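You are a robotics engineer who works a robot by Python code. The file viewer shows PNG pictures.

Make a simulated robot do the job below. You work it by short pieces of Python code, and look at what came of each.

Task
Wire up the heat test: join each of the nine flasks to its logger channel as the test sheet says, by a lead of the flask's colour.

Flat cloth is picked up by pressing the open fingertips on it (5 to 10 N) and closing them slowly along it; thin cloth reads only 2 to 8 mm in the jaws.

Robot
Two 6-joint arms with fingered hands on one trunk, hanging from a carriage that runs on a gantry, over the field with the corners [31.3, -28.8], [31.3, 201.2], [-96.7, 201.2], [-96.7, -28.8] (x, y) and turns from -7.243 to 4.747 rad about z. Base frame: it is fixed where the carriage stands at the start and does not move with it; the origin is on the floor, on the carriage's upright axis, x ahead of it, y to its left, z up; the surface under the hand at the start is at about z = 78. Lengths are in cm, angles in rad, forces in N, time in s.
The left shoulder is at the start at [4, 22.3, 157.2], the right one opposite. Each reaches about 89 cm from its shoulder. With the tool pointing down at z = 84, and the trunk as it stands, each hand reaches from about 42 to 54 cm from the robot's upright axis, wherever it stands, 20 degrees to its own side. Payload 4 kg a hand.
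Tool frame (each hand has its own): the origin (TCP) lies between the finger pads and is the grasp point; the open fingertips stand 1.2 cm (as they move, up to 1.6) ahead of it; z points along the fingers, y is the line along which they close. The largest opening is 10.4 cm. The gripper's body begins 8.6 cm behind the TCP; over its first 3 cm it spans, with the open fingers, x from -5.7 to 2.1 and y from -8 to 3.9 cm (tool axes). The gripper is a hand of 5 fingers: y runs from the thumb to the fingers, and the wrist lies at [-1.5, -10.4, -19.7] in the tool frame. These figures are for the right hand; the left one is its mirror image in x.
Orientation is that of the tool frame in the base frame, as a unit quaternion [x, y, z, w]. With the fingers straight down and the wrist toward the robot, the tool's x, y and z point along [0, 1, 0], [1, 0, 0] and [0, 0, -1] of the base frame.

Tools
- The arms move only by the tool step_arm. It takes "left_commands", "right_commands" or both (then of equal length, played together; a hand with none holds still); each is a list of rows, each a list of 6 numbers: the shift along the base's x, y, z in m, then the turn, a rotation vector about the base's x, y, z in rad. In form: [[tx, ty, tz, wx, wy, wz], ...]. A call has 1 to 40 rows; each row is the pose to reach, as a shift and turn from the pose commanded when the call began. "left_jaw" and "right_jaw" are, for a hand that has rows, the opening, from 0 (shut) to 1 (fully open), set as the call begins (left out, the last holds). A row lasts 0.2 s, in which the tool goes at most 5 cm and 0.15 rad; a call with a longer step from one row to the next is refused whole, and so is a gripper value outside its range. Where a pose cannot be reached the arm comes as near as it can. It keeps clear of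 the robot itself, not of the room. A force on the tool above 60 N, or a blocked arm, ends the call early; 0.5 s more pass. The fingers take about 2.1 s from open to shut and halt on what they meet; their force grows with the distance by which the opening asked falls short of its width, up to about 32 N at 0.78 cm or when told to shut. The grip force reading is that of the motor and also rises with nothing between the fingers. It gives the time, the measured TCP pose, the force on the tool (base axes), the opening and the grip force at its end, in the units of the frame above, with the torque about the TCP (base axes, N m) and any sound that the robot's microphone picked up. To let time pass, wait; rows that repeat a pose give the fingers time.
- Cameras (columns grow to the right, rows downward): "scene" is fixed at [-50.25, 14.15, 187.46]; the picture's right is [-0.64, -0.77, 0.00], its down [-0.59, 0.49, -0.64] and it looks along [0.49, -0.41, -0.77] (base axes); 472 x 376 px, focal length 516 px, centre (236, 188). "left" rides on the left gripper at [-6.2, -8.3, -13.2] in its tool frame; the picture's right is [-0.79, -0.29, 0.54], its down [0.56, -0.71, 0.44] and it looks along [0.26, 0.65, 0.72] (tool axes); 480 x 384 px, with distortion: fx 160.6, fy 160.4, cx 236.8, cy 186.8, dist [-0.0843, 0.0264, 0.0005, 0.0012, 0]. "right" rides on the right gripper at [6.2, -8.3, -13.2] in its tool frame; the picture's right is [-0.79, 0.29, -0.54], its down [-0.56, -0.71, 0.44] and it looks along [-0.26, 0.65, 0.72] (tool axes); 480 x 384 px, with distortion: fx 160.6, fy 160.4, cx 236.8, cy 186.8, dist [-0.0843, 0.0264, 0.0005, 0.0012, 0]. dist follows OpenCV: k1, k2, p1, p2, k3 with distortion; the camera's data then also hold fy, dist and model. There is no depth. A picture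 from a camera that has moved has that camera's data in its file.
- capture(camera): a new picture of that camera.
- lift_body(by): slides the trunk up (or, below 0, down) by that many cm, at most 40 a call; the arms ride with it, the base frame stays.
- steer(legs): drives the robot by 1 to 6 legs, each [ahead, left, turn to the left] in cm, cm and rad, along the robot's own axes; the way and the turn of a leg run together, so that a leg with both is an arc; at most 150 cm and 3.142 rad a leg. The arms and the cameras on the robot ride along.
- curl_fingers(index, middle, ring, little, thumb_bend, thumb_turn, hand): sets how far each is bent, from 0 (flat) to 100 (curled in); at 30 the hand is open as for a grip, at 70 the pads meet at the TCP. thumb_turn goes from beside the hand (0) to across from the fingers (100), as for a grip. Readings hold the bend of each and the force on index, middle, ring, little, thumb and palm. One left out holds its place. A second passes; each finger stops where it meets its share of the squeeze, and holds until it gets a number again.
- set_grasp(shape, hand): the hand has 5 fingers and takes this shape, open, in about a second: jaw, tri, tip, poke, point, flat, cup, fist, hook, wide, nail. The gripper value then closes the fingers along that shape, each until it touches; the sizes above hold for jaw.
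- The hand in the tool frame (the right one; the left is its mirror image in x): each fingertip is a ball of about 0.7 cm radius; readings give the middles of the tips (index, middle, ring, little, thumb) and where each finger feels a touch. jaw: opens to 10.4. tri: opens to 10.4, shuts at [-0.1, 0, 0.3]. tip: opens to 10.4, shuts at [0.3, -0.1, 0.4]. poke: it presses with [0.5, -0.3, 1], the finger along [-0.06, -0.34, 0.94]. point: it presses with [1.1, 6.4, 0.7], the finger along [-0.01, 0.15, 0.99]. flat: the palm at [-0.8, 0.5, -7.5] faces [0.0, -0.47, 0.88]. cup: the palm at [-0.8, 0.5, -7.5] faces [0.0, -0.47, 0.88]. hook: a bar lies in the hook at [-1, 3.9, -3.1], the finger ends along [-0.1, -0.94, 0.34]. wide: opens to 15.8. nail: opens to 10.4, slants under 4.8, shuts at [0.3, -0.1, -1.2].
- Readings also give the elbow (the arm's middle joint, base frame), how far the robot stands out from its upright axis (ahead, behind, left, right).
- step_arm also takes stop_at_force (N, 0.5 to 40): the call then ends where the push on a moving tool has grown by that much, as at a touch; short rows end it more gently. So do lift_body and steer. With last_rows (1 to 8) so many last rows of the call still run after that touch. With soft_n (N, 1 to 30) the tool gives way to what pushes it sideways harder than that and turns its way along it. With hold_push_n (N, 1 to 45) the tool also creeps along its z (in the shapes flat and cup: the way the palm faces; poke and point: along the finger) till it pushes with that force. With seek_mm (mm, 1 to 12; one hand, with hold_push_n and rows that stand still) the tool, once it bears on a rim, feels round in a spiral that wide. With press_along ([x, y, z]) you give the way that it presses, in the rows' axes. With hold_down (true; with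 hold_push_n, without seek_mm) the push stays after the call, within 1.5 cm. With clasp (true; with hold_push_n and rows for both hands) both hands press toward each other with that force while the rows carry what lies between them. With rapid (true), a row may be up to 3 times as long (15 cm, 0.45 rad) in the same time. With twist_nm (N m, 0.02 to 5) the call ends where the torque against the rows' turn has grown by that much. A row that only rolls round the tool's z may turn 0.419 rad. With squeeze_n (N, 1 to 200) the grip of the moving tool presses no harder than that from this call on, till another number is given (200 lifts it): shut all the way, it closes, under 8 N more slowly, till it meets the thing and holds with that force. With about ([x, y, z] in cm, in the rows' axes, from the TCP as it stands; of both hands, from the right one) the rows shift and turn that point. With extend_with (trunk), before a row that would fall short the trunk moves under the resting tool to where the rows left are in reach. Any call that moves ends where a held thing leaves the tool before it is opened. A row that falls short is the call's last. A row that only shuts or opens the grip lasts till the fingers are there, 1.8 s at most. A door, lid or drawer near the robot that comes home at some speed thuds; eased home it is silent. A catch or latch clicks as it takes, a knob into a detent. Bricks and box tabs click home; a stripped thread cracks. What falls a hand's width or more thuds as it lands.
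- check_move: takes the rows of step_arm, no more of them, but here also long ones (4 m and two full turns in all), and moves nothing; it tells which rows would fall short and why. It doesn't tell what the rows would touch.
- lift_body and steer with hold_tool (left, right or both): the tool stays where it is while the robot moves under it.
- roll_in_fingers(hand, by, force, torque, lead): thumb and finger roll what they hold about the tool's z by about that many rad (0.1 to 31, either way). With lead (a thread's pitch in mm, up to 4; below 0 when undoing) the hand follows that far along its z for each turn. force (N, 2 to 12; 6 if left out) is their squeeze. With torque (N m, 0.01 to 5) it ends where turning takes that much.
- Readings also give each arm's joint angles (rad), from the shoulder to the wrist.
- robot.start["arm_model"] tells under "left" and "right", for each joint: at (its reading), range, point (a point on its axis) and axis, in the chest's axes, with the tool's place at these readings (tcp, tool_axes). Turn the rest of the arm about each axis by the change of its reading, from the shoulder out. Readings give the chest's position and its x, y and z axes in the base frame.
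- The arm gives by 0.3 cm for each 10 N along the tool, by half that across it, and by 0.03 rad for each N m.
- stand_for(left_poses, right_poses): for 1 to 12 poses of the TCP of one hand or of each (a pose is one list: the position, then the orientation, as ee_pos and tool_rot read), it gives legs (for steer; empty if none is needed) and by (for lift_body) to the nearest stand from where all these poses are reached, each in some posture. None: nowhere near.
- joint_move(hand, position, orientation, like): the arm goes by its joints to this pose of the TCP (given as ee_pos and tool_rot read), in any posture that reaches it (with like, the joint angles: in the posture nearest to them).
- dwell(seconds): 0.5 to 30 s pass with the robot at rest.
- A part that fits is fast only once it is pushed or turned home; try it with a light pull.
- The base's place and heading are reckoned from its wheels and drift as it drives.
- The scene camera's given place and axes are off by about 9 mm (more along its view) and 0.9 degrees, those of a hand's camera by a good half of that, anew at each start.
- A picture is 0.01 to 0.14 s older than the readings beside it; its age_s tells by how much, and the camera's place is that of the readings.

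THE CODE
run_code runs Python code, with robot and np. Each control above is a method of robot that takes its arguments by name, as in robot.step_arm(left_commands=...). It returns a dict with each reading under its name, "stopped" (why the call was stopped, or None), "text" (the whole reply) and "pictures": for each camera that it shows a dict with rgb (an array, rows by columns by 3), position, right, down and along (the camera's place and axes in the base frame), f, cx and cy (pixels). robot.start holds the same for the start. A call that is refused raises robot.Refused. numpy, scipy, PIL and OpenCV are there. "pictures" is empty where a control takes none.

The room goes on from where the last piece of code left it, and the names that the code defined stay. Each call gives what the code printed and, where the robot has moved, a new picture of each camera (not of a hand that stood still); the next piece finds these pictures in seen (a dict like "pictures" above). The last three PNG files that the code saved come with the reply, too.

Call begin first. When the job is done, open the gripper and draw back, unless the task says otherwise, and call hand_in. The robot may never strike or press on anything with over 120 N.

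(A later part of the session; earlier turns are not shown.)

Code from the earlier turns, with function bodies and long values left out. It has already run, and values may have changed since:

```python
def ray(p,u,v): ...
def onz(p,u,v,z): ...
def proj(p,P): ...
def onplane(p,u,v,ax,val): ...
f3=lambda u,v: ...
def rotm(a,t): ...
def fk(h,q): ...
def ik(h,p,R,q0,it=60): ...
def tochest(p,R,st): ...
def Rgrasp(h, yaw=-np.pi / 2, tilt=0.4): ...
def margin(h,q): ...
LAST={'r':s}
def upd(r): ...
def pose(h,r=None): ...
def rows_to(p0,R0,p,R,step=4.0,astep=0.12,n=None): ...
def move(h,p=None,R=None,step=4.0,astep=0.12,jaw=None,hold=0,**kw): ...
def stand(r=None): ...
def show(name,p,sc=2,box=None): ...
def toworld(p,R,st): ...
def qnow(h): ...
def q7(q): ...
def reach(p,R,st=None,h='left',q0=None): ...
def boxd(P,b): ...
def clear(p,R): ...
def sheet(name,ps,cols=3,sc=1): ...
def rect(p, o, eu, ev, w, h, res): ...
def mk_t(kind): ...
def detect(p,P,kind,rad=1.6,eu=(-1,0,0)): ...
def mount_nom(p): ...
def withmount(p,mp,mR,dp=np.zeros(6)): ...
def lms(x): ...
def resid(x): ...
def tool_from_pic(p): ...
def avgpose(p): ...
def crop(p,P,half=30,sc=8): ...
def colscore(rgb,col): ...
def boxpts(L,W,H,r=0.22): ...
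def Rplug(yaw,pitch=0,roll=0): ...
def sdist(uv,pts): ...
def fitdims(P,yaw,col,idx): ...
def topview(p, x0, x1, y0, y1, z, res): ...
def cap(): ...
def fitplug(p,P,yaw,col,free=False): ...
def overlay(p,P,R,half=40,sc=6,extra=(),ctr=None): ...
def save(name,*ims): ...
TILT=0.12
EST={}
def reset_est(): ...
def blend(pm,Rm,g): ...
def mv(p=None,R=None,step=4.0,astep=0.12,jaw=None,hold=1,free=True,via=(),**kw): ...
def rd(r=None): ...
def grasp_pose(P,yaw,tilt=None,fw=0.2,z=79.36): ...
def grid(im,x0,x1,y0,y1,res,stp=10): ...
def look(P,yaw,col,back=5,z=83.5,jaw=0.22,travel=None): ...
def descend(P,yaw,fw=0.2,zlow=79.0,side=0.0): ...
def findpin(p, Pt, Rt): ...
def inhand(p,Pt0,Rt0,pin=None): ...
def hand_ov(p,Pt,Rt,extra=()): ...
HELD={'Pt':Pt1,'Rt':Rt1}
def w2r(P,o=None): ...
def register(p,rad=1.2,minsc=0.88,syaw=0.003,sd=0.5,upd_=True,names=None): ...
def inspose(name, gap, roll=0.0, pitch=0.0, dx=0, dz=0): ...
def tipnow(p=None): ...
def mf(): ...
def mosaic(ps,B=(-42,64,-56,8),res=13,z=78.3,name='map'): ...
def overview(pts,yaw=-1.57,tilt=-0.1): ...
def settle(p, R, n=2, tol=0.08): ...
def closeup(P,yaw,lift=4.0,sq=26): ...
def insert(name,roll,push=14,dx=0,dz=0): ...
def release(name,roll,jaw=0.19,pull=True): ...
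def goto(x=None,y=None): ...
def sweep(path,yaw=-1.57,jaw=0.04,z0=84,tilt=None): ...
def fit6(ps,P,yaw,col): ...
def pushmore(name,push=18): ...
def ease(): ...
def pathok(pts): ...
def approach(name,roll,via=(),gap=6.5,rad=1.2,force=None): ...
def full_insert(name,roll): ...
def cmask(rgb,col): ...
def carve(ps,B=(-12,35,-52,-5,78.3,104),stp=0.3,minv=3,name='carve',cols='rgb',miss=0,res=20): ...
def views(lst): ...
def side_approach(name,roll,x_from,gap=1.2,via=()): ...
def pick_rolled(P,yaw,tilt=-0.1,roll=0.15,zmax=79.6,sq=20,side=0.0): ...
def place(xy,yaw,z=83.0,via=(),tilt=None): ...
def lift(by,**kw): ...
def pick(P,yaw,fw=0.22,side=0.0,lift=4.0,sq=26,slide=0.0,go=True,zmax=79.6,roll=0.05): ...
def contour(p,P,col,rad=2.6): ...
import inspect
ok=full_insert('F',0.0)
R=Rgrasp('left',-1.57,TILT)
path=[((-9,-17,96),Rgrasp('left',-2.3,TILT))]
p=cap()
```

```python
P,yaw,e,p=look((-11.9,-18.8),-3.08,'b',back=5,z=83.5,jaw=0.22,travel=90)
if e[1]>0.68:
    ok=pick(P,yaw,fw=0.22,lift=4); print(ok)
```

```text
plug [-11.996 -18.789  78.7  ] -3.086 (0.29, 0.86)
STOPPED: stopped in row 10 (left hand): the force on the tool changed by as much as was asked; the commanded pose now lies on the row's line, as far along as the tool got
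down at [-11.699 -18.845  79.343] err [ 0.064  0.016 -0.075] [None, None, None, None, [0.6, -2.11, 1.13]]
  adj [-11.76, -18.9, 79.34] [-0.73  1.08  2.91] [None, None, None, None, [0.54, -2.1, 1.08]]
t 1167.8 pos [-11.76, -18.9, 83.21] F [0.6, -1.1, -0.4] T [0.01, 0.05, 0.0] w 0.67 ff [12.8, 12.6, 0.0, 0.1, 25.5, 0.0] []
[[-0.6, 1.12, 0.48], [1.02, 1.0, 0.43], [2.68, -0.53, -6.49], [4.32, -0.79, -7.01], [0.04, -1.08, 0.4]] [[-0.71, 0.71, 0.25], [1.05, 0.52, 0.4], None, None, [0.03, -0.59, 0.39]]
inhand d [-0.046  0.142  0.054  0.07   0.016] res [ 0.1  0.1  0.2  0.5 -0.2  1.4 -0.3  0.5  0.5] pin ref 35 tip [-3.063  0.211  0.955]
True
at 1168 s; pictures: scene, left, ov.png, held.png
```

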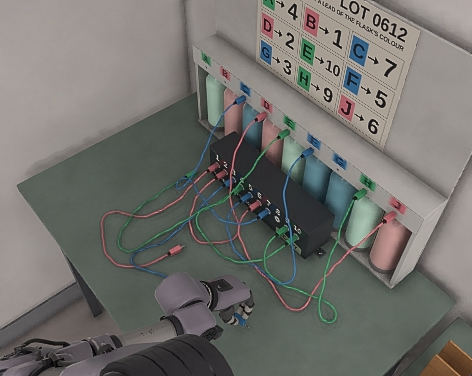

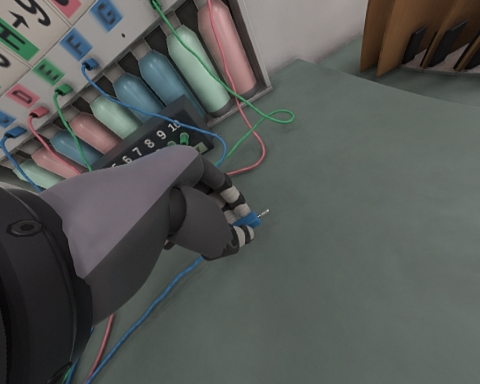

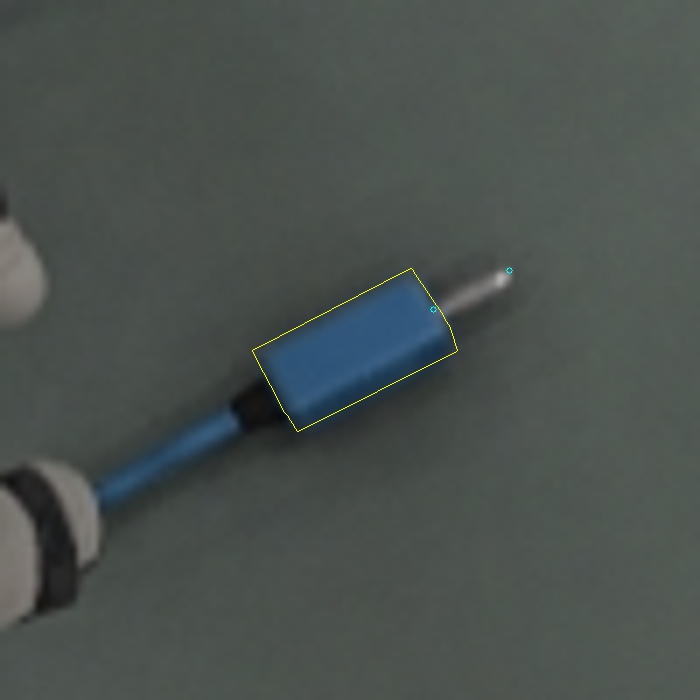

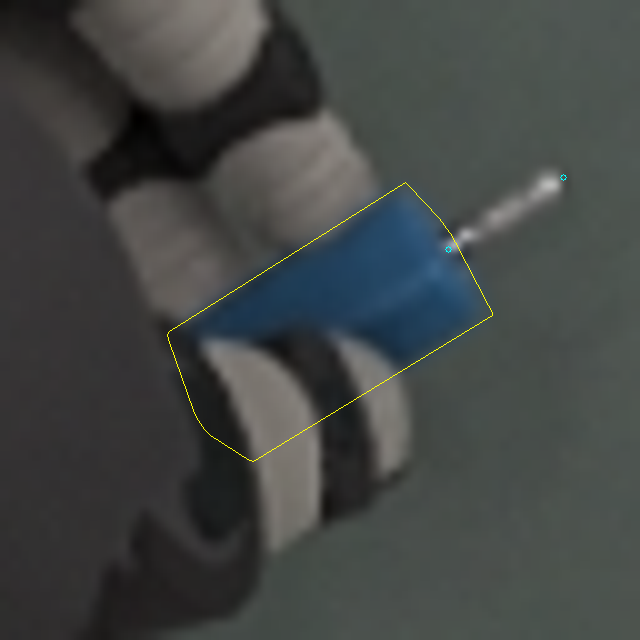

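```python
path=[((-9,-17,91),Rgrasp('left',-2.8,TILT)),((-7,-19,98),Rgrasp('left',-2.2,TILT)),((-7,-24,101),Rgrasp('left',-1.57,TILT))]
print(pathok(path))
if pathok(path)>0.1:
    mv(*path[-1],via=path[:-1],step=2.5,stop_at_force=3); rd()
show('sc',robot.capture(camera='scene')['pictures']['scene'],4,(90,130,350,340))
```

```text
-1
at 1168 s; pictures: sc.png
```

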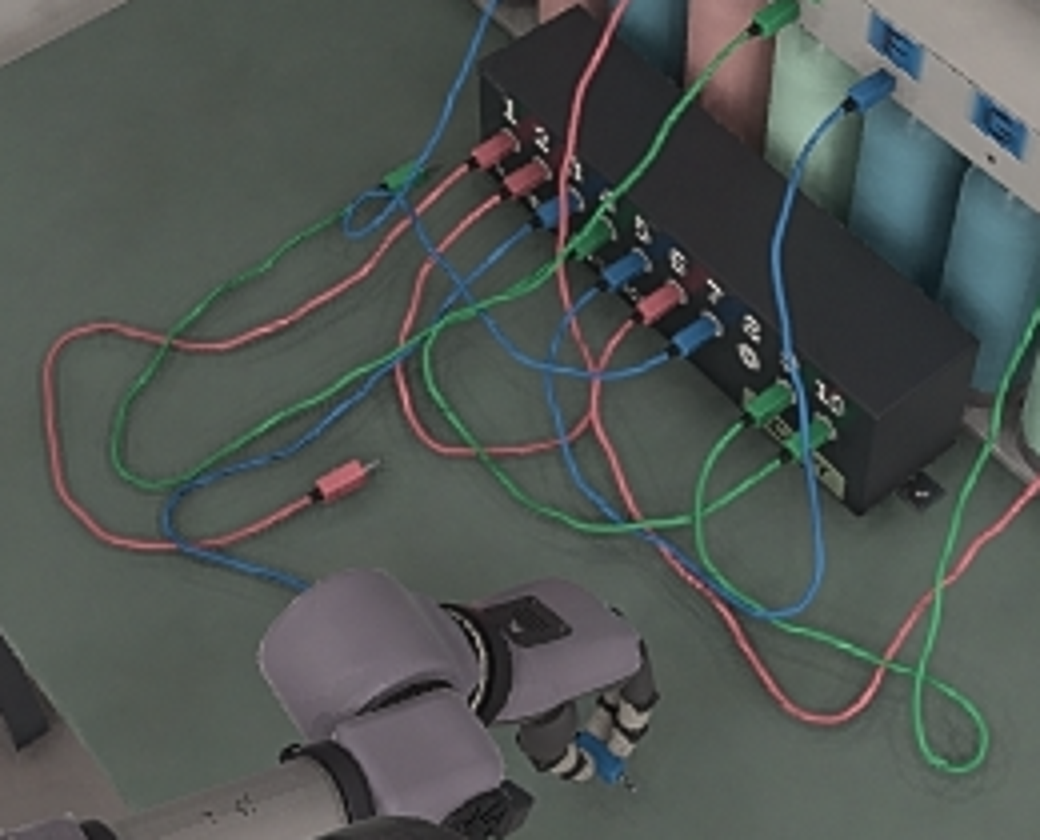

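```python
print(qnow() if callable(qnow) else qnow, stand())
for pp,RR in path: print(reach(pp,RR))
print([pathok(path[:k]) for k in (1,2,3)])
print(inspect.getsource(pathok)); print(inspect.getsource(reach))
```

```text
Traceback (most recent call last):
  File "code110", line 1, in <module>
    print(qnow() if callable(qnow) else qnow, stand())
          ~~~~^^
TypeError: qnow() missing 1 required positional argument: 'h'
at 1168 s; pictures: none, as the robot has not moved
```

```python
print(qnow('left'), stand())
for pp,RR in path: print(reach(pp,RR))
print([pathok(path[:k]) for k in (1,2,3)])
```

```text
[-0.531  0.674  1.677  0.641 -0.417  0.188] (-58.02, 14.06, -1.589, 142.19)
(np.True_, np.float64(0.33), array([-0.821,  0.982,  1.867,  0.041, -0.457,  1.296]))
(np.False_, np.float64(0.2), array([-0.95 ,  1.338,  2.088,  0.017, -0.99 ,  2.179]))
(np.True_, np.float64(0.24), array([-0.153,  0.589,  1.974, -0.075, -1.767,  1.723]))
[np.float64(0.33), -1, -1]
at 1168 s; pictures: none, as the robot has not moved
```

```python
cands=[[((-10,-19,88),Rgrasp('left',-2.5,TILT)),((-8,-22,95),Rgrasp('left',-1.9,TILT)),((-7,-25,101),Rgrasp('left',-1.57,TILT))],
[((-10,-20,90),Rgrasp('left',-2.8,TILT)),((-8,-23,97),Rgrasp('left',-2.2,TILT)),((-7,-25,101),Rgrasp('left',-1.57,TILT))]]
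ms=[pathok(c) for c in cands]; print(ms)
path=cands[int(np.argmax(ms))]
if max(ms)>0.1:
    mv(*path[-1],via=path[:-1],step=2.5,stop_at_force=3); rd()
show('sc',robot.capture(camera='scene')['pictures']['scene'],4,(90,130,350,340))
```

```text
[np.float64(0.24), np.float64(0.24)]
t 1176.3 pos [-6.87, -25.1, 101.05] F [-0.3, 0.9, 0.2] T [0.01, 0.02, 0.0] w 0.66 ff [13.8, 11.7, 0.0, 0.0, 25.5, 0.1] []
at 1176 s; pictures: scene, left, sc.png
```

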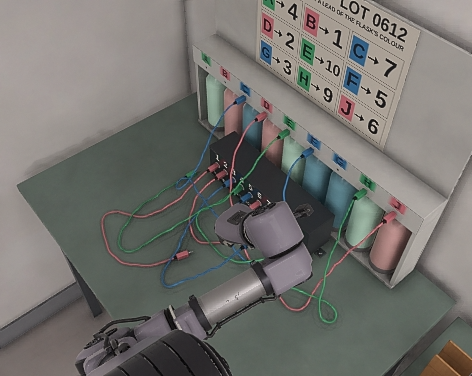

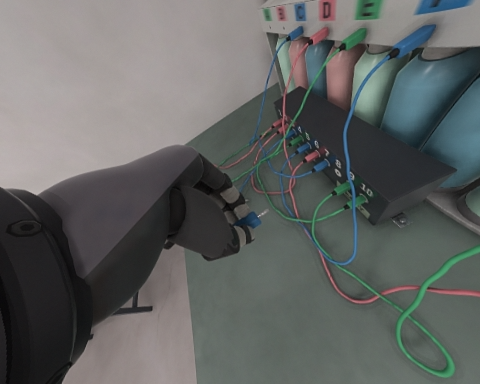

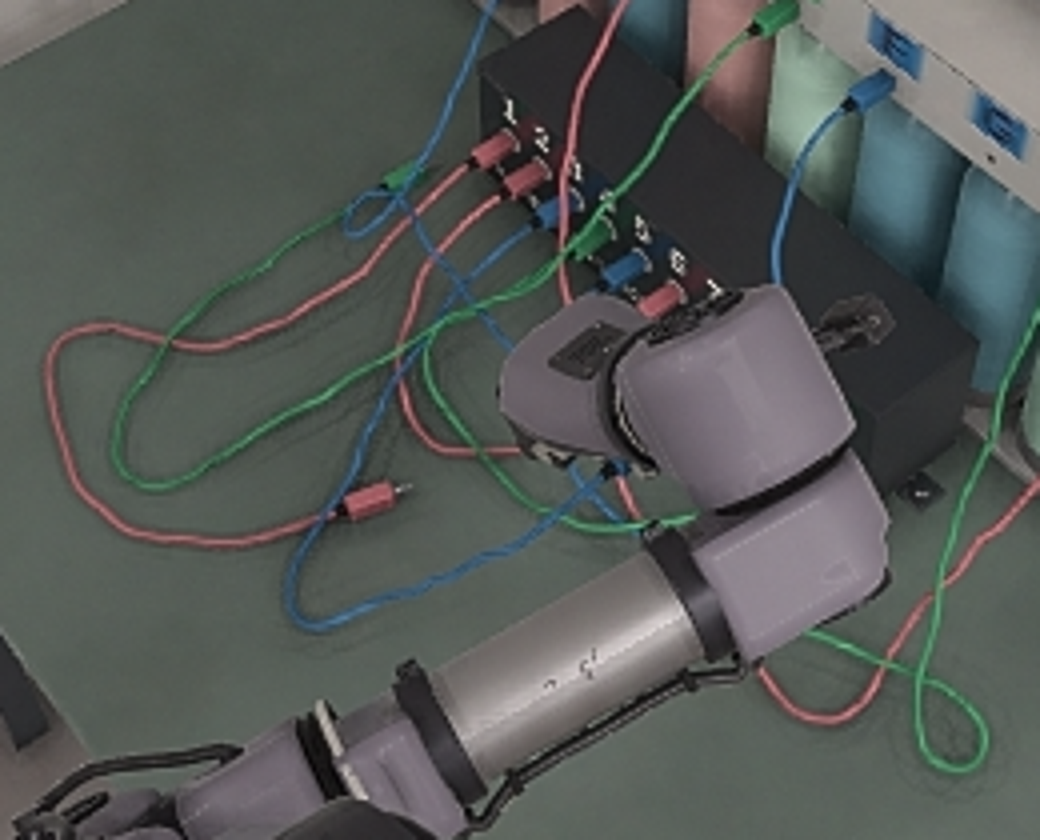

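```python
lift(14,stop_at_force=3); rd()
show('sc',robot.capture(camera='scene')['pictures']['scene'],4,(90,130,350,340))
```

```text
t 1185.6 pos [-6.91, -25.05, 115.09] F [-0.6, 0.0, -0.2] T [-0.04, -0.02, -0.01] w 0.65 ff [13.2, 11.8, 0.0, 0.0, 24.9, 0.0] []
at 1186 s; pictures: scene, right, left, sc.png
```

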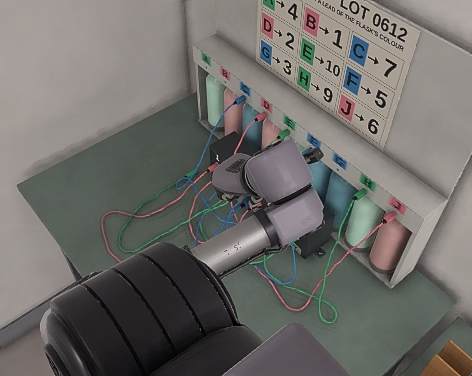

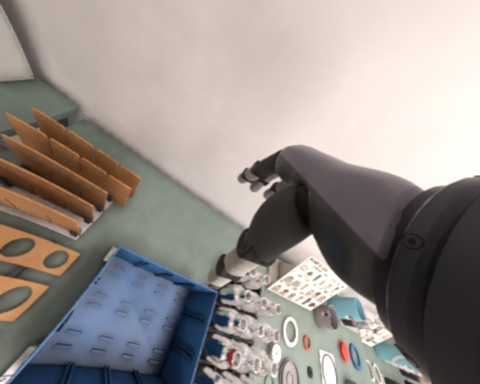

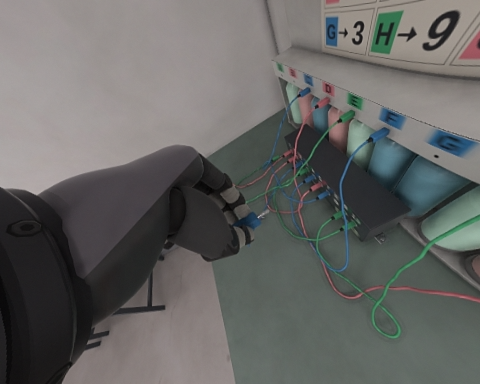

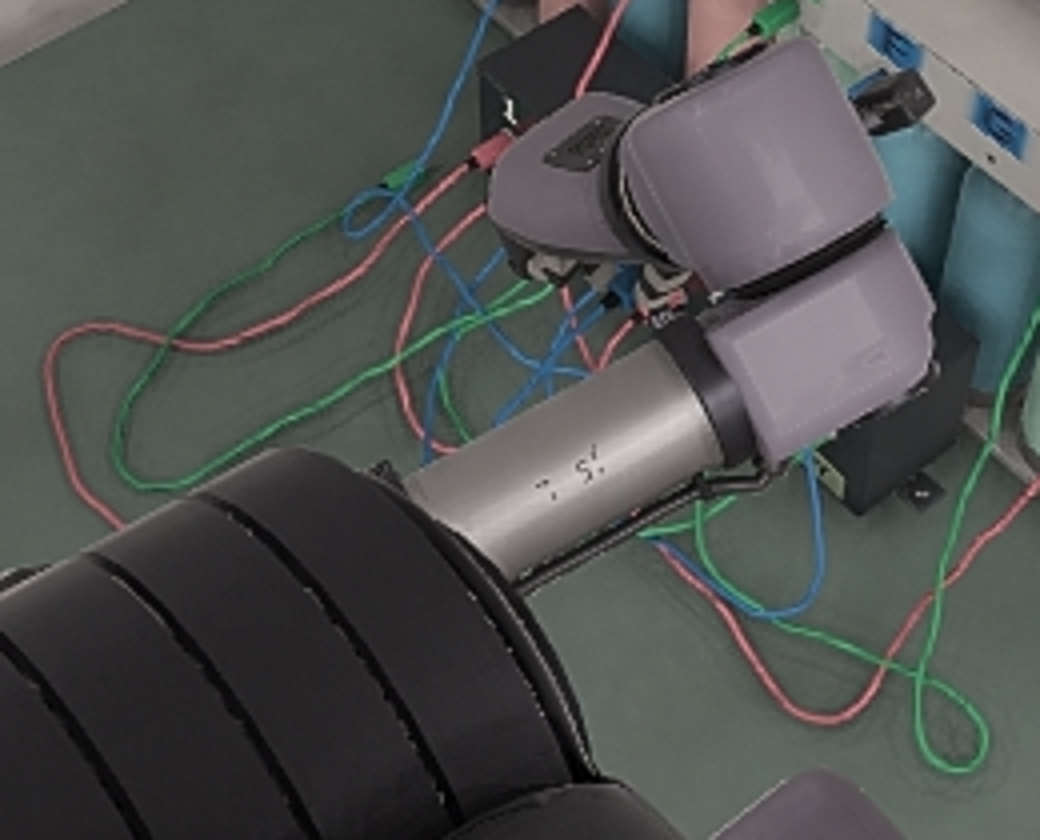

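```python
goto(x=-56.5,y=5); lift(-11,stop_at_force=4); print(pose('left')[0],stand())
p=approach('G',0.0,force=4,rad=1.4)
inhand(p,HELD['Pt'],HELD['Rt']); save('app',hand_ov(p,HELD['Pt'],HELD['Rt']))
```

```text
stand (-56.69, 5.35, -1.59, 156.05)
[ -5.42 -33.86 104.07] (-56.63, 5.38, -1.59, 145.35)
path margin 0.27
reg ['G'] d [ 0.028  0.08  -0.001] yaw 0.0002 rms 0.0
t 1199.7 pos [-5.83, -42.97, 102.6] F [0.6, 0.1, 0.5] T [-0.04, 0.01, 0.02] w 0.7 ff [13.5, 10.4, 0.0, 0.0, 23.7, 0.0] []
inhand d [ 0.004 -0.152  0.106 -0.035  0.035] res [-0.1  0.6  0.2  1.   1.5  0.7  0.   1.1  1. ] pin ref 35 tip [-3.104 -0.029  0.738]
at 1200 s; pictures: scene, right, left, app.png
```

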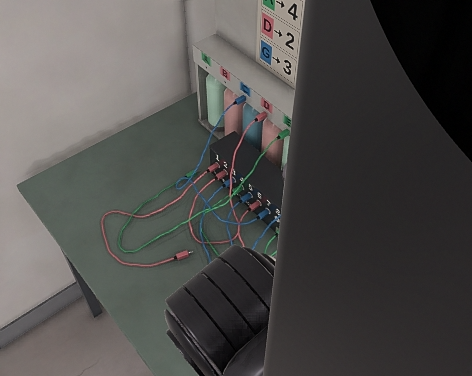

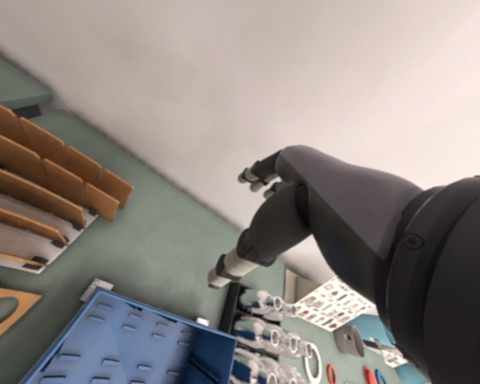

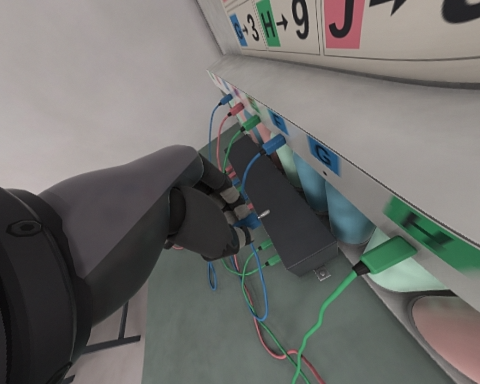

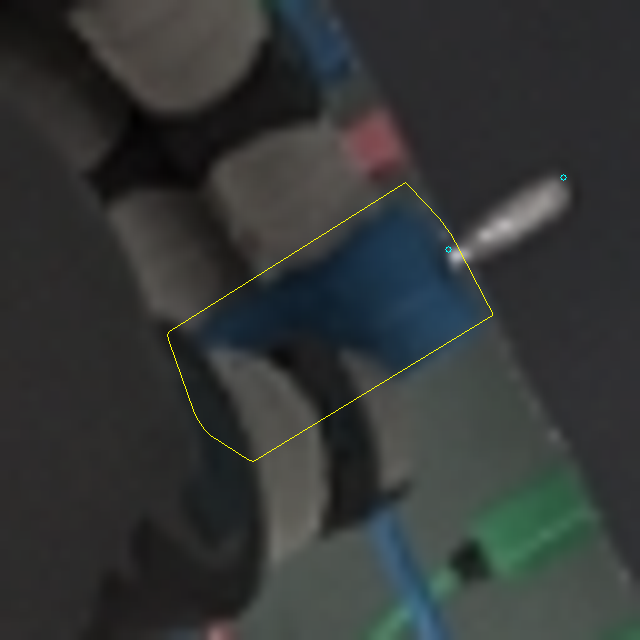

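```python
HELD['Pt'],HELD['Rt']=inhand(p,HELD['Pt'],HELD['Rt'])
mv(*inspose('G',3,0.0),step=1.5,hold=0)
ok=full_insert('G',0.0)
print('ok',ok)
if ok: release('G',0.0)
```

```text
inhand d [ 0.004 -0.152  0.106 -0.035  0.035] res [-0.1  0.6  0.2  1.   1.5  0.7  0.   1.1  1. ] pin ref 35 tip [-3.104 -0.029  0.738]
tip-socket [ 0.026  0.565 -0.067]
STOPPED: stopped in row 10 (left hand): the force on the tool changed by as much as was asked; the commanded pose now lies on the row's line, as far along as the tool got
touch at [-0.093 -0.629  0.073] [[-0.69, 0.55, 0.32], [1.0, 0.58, 0.31], None, None, [0.06, -0.64, 0.29]]
STOPPED: stopped in row 4 (left hand): it sank and bears again, or is held from two sides; the commanded pose is now the measured one
end at [-0.086 -1.572  0.036] heard None snap ['heard: snap'] [-1.14  5.53  1.17]
t 1211.9 pos [-5.61, -51.14, 102.57] F [-0.7, 5.8, 2.1] T [-0.05, -0.05, -0.03] w 0.74 ff [12.8, 12.2, 0.1, 0.0, 25.3, 0.0] [('heard', 'snap')]
seated True
ok True
pull -3.2 moved [-0.04  0.19  0.1 ] None
press 5.5 None
t 1218.9 pos [-5.61, -51.19, 102.74] F [0.5, 2.3, -0.3] T [-0.09, -0.01, 0.08] w 2.16 ff [2.4, 0.1, 0.1, 0.1, 0.0, 0.1] []
no landmarks
at 1225 s; pictures: scene, left, seat.png
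```

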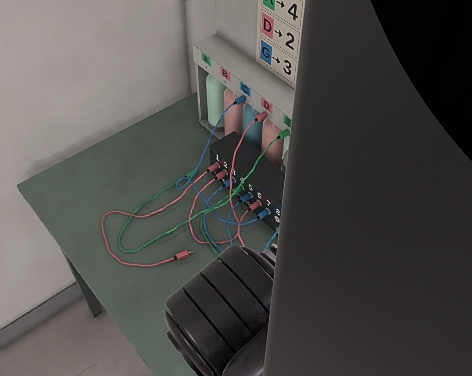

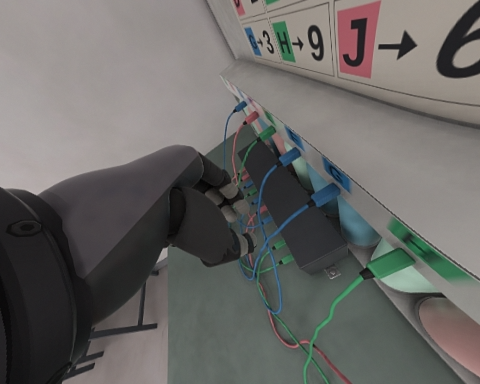

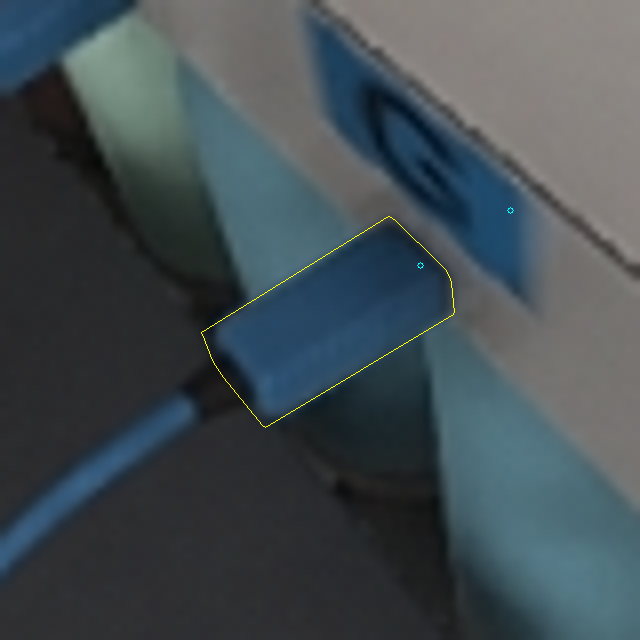

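```python
R=Rgrasp('left',-1.57,TILT)
mv((-6,-33,106),R,step=3,stop_at_force=4); goto(y=14)
show('sc',robot.capture(camera='scene')['pictures']['scene'],4,(90,130,350,340))
goto(x=-20,y=14); lift(-3); print(pose('left')[0])
ps=views((((38,-22,97),-1.57,TILT),((30,-14,95),-1.57,TILT),((20,-12,94),-1.57,TILT)))
mosaic(ps,B=(-2,52,-48,2),res=18,z=78.5); sheet('sh',ps,2,1.5)
```

```text
stand (-56.58, 13.93, -1.591, 145.24)
stand (-19.57, 13.94, -1.597, 145.19)
[ 30.92 -24.64 102.84]
at 1238 s; pictures: scene, right, left, sc.png, map.png, sh.png
```

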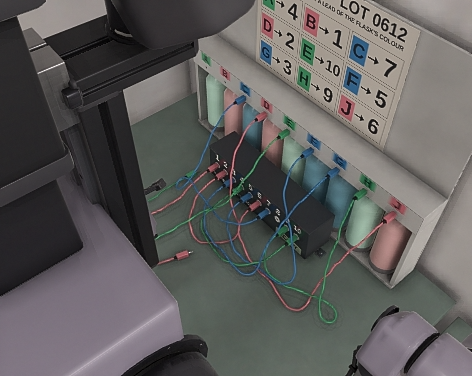

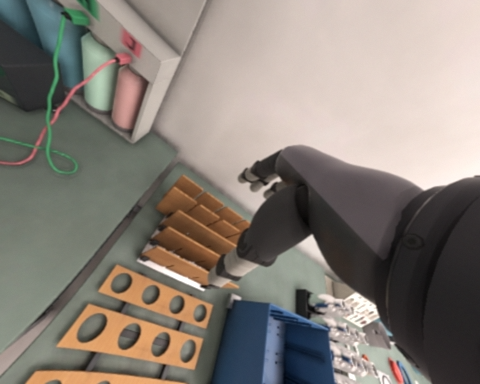

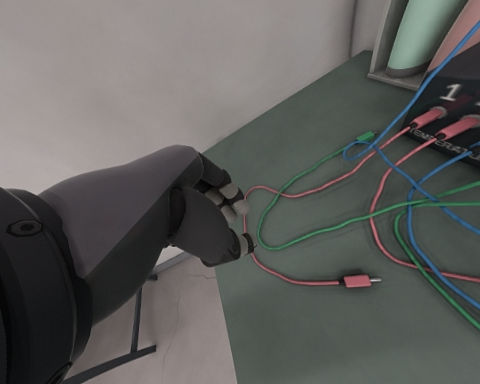

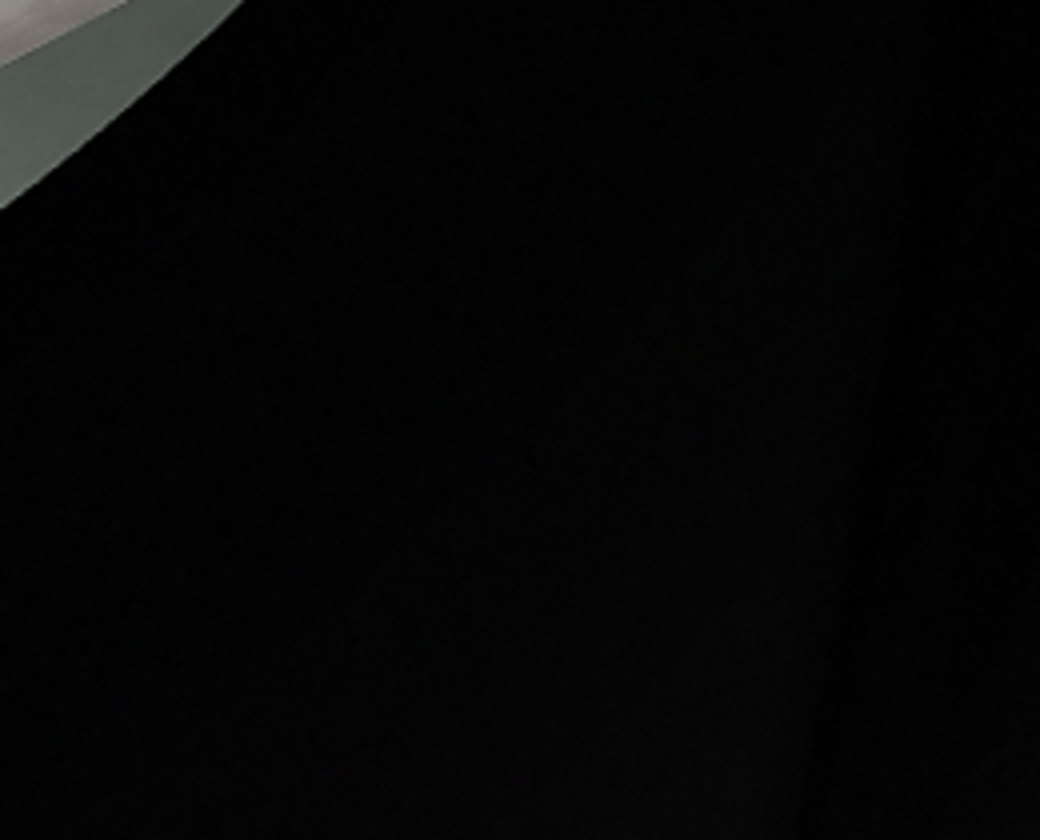

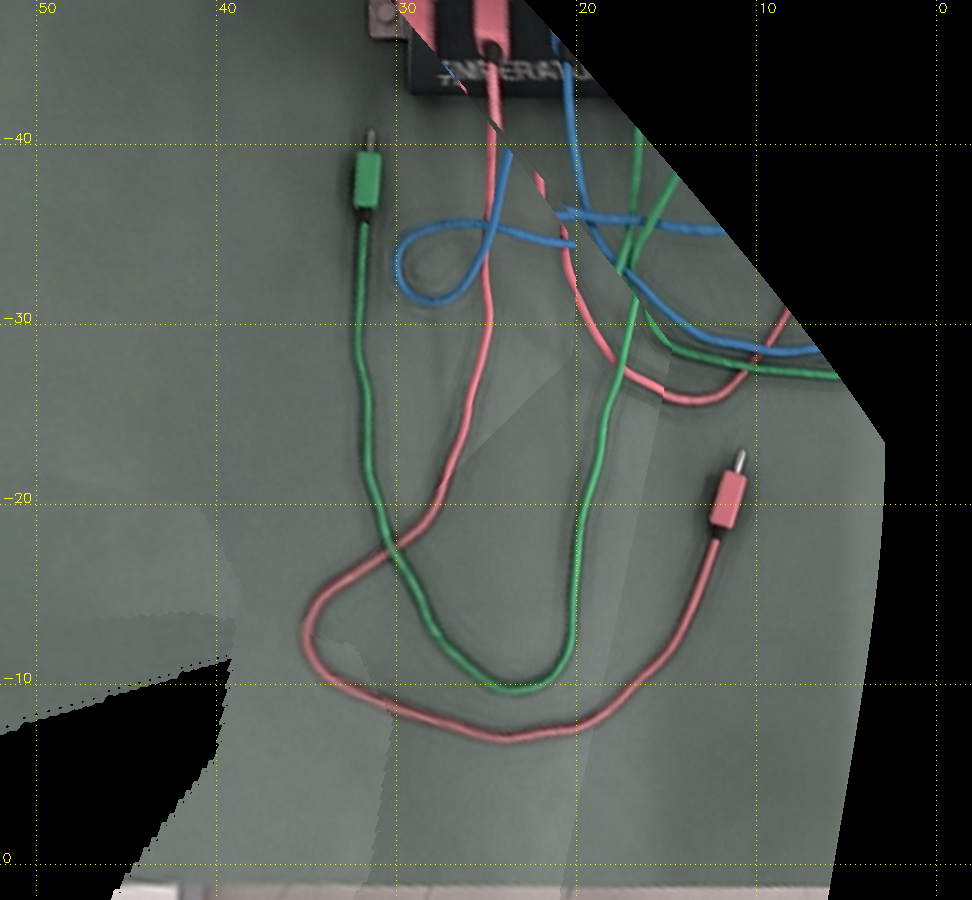

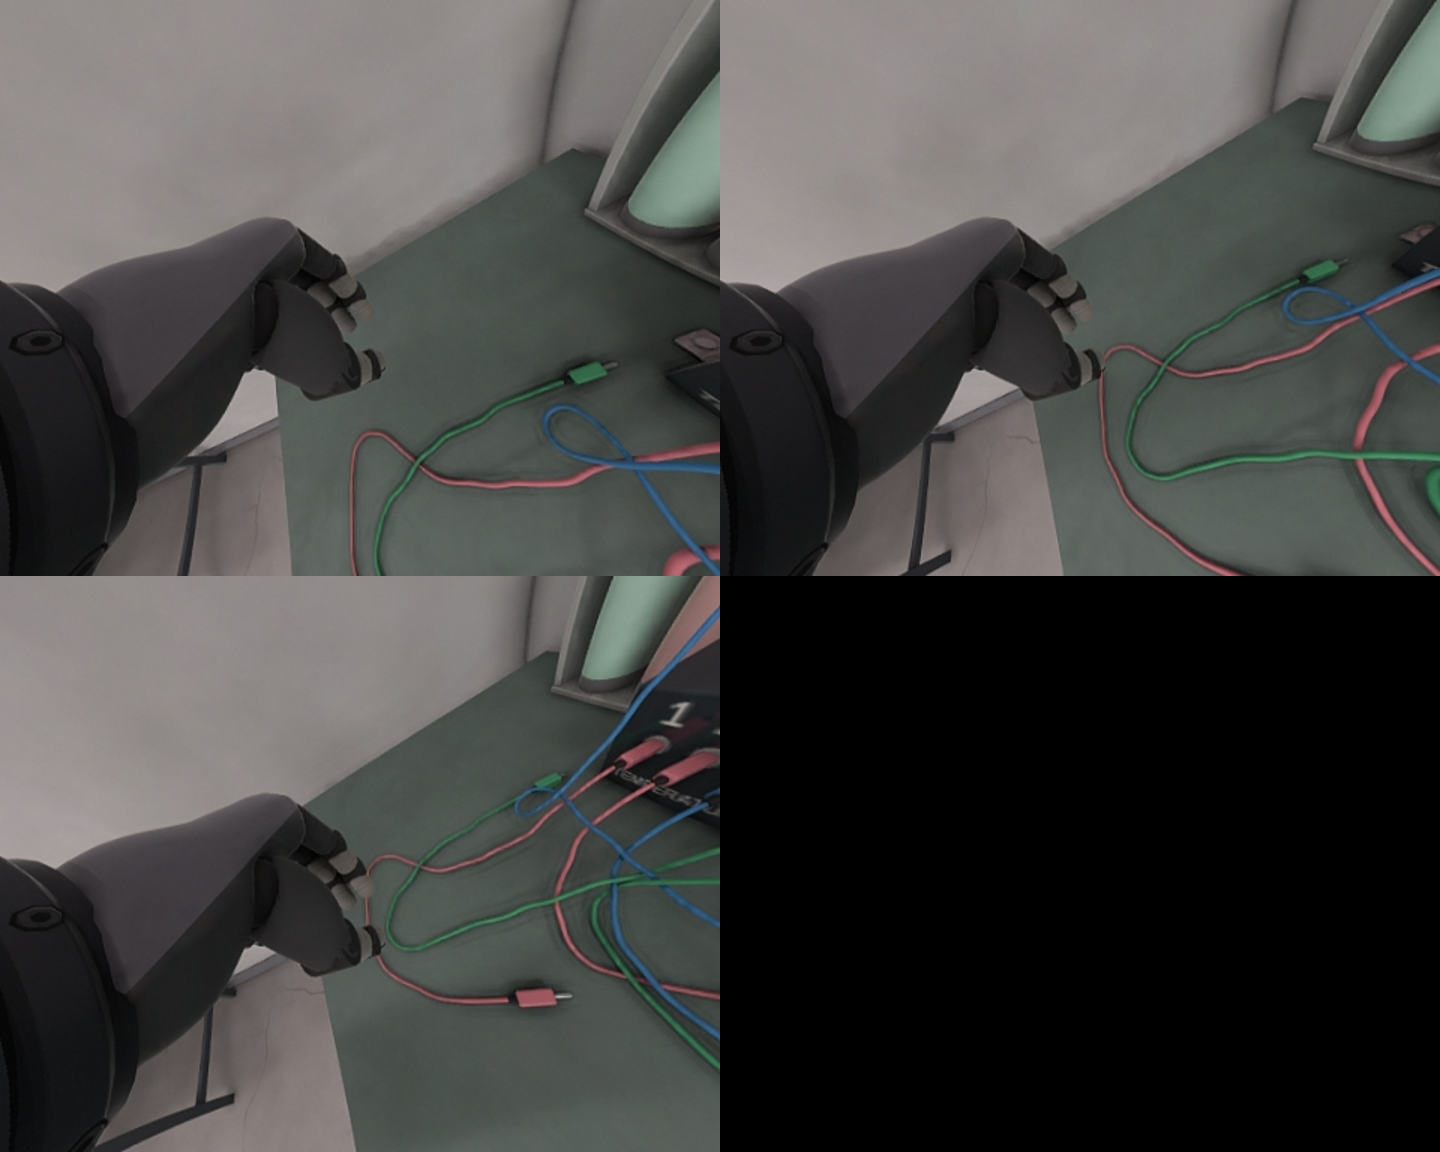

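```python
R=Rgrasp('left',-1.6,0.0)
path=[((31.6,-20,88),R),((31.6,-25,84),R),((31.6,-25,79.2),R),((41,-15,79.2),R)]; print(pathok(path))
mv((31.6,-25,82.5),R,via=path[:1],jaw=0.18,hold=3,step=3); p=cap()
mosaic([p],B=(22,40,-42,-20),res=35,z=78.35)
print(p['tp'],p['tips'])
```

```text
0.42
[ 31.724 -24.995  82.533] [[-0.69  1.59  0.39]
 [ 0.96  1.64  0.44]
 [ 2.62 -0.63 -5.63]
 [ 4.22 -0.95 -6.1 ]
 [-0.04 -1.82  0.35]]
at 1241 s; pictures: scene, left, map.png
```

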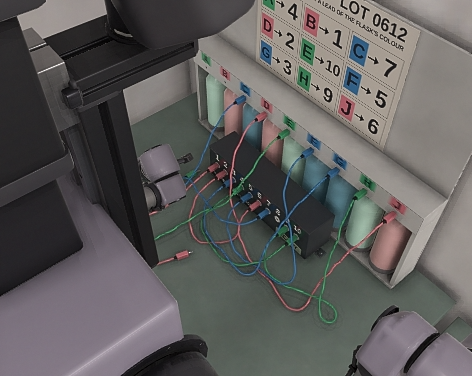

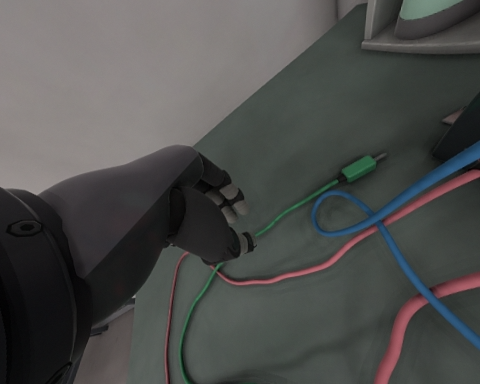

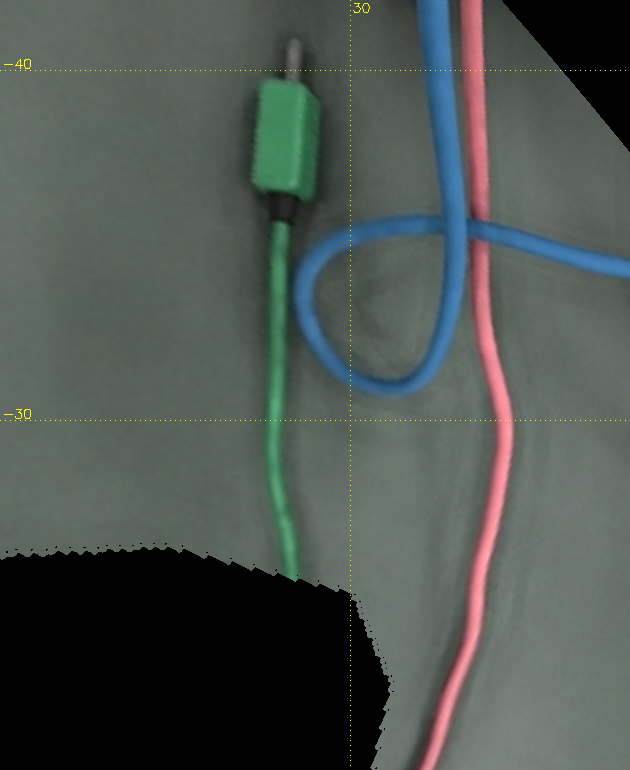

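```python
mv((31.6,-25,80.2),R,step=1,stop_at_force=3,hold=0)
r=mv((31.6,-25,78.8),R,step=0.2,stop_at_force=3,hold=0); rd()
r=mv(jaw=0.0,hold=4,free=False,squeeze_n=10); rd(); print(r['left_fingertips'],r.get('left_touch'))
r=mv(EST['p']+[1.0,3.0,0.1],step=0.5,hold=1,free=False,stop_at_force=6); rd(); p=cap()
mosaic([p],B=(24,42,-42,-18),res=30,z=78.35)
```

```text
STOPPED: stopped in row 7 (left hand): the force on the tool changed by as much as was asked; the commanded pose now lies on the row's line, as far along as the tool got
t 1244.1 pos [31.69, -25.04, 79.21] F [-0.3, -0.8, -0.5] T [0.02, 0.03, 0.0] w 2.08 ff [0.1, 0.0, 0.1, 0.0, 0.0, 0.1] []
t 1246.4 pos [31.57, -25.19, 79.3] F [0.0, -0.7, 1.0] T [-0.02, 0.01, 0.04] w 0.0 ff [0.0, 0.0, 0.1, 0.0, 0.0, 0.0] []
[[-0.67, 0.16, 0.42], [0.99, 0.03, 0.54], [2.51, -0.76, -5.92], [4.19, -1.07, -6.51], [0.1, -0.5, 0.44]] None
t 1248.9 pos [32.75, -22.01, 79.32] F [0.1, -0.2, 1.2] T [0.01, 0.0, -0.01] w 0.0 ff [0.1, 0.1, 0.0, 0.1, 0.1, 0.0] []
at 1249 s; pictures: scene, left, map.png
```

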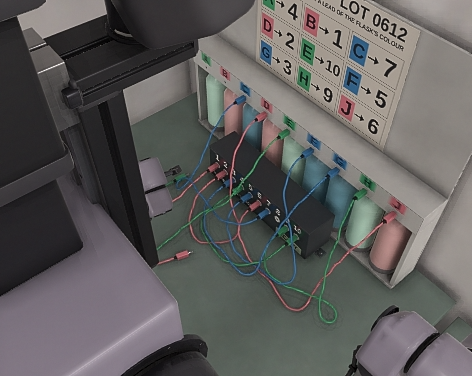

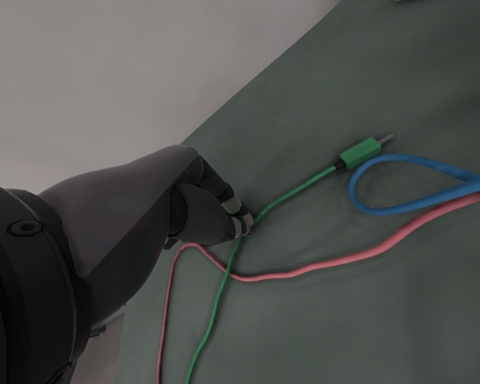

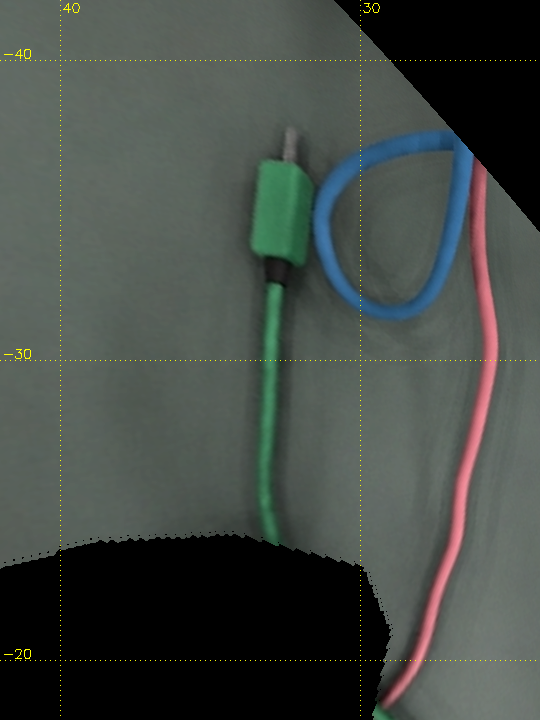

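```python
z=EST['p'][2]
r=mv((42,-14.5,z),R,via=[((38,-20,z),R)],step=0.6,hold=1,free=False,stop_at_force=6); rd()
mv(jaw=0.22,hold=3,free=False,squeeze_n=26); mv(EST['p']+[0,0,5],step=1,hold=2); p=cap()
mosaic([p],B=(24,48,-38,-10),res=25,z=78.7)
```

```text
t 1254.3 pos [42.01, -14.41, 79.45] F [-1.1, -0.5, 2.4] T [-0.04, 0.01, -0.01] w 0.0 ff [0.0, 0.0, 0.1, 0.0, 0.1, 0.0] []
at 1257 s; pictures: scene, left, map.png
```

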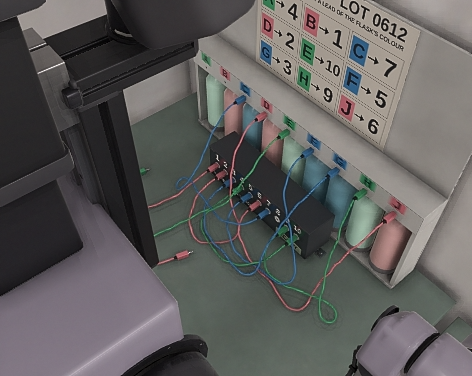

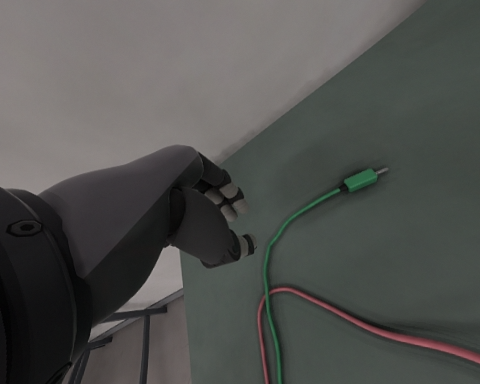

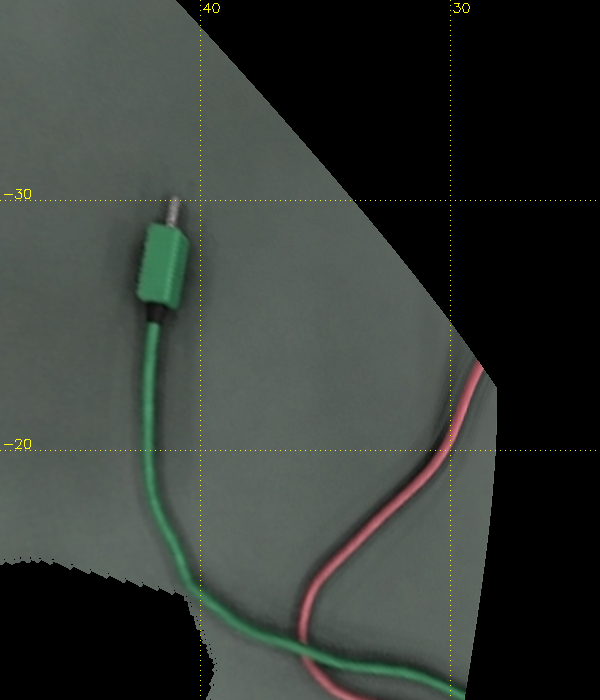

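```python
mv((33,-18,88),Rgrasp('left',-1.7,TILT),step=3,via=[(EST['p']+[0,0,3],None)]); goto(x=-12,y=13)
r=LAST['r']; print({k:r[k] for k in r if 'elbow' in k or 'stand' in k or 'out' in k})
P,yaw,e,p=look((41.5,-27.3),-1.73,'g',back=5,z=83.5,jaw=0.22)
r=LAST['r']; print({k:r[k] for k in r if 'elbow' in k or 'stand' in k or 'out' in k})
```

```text
stand (-12.21, 13.07, -1.594, 142.26)
{'left_elbow': [27.83, 16.99, 113.91], 'right_elbow': [-37.81, 3.12, 108.39], 'stands out': [50.1, 11.4, 59.2, 36.3]}
plug [ 41.531 -27.139  78.7  ] -1.744 (0.19, 0.9)
{'left_elbow': [25.95, 12.8, 111.55], 'right_elbow': [-37.81, 3.12, 108.39], "left joints allow a turn about the tool's z of": [1.222, -1.92], 'stands out': [50.1, 9.4, 61.2, 36.3]}
at 1261 s; pictures: scene, right, left, ov.png
```

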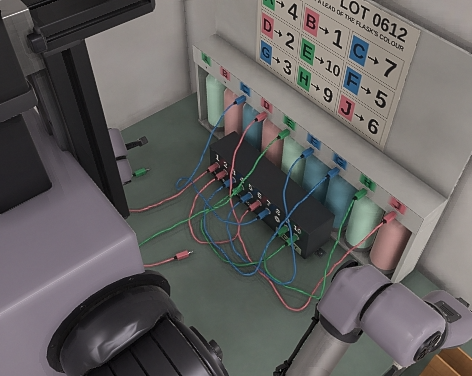

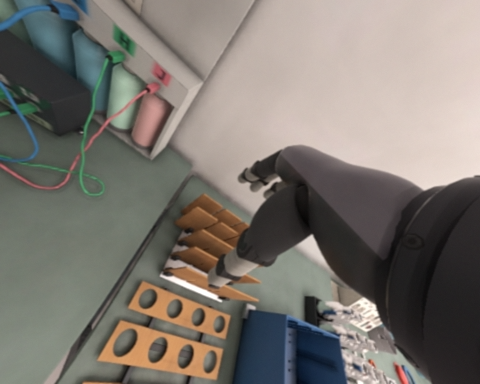

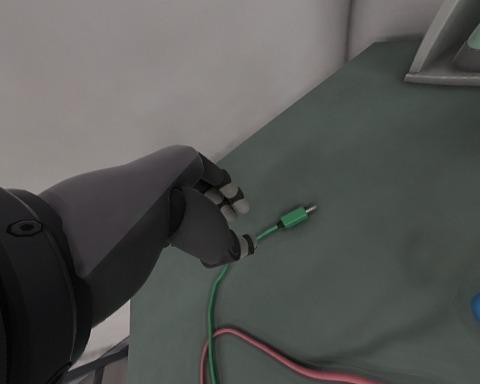

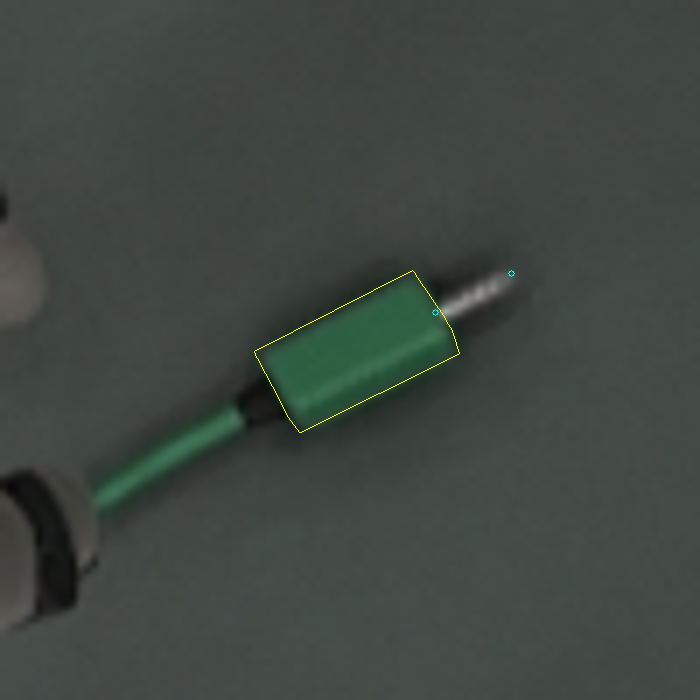

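```python
ok=pick(P,yaw,fw=0.22,lift=4); print(ok)
```

```text
STOPPED: stopped in row 11 (left hand): the force on the tool changed by as much as was asked; the commanded pose now lies on the row's line, as far along as the tool got
down at [ 41.576 -26.937  79.289] err [-0.016 -0.05  -0.015] [None, None, None, None, [0.66, -2.07, 1.1]]
  adj [41.51, -26.91, 79.24] [-0.3   0.51  0.  ] None
t 1269.4 pos [41.58, -26.92, 83.34] F [0.2, -0.8, 0.1] T [-0.04, 0.0, 0.01] w 0.73 ff [12.5, 11.9, 0.0, 0.0, 24.4, 0.0] []
[[-0.54, 0.96, 0.42], [1.06, 0.91, 0.46], [2.71, -0.56, -6.62], [4.35, -0.72, -7.04], [0.02, -1.16, 0.21]] [[-0.64, 0.54, 0.29], [1.04, 0.42, 0.29], None, None, [0.07, -0.72, 0.26]]
inhand d [ 0.112 -0.172  0.003  0.027  0.004] res [-0.4  0.3 -0.2  0.1 -0.1  0.5  0.7  0.   0.1] pin ref 35 tip [-3.137 -0.032  0.849]
True
at 1269 s; pictures: scene, left, held.png
```

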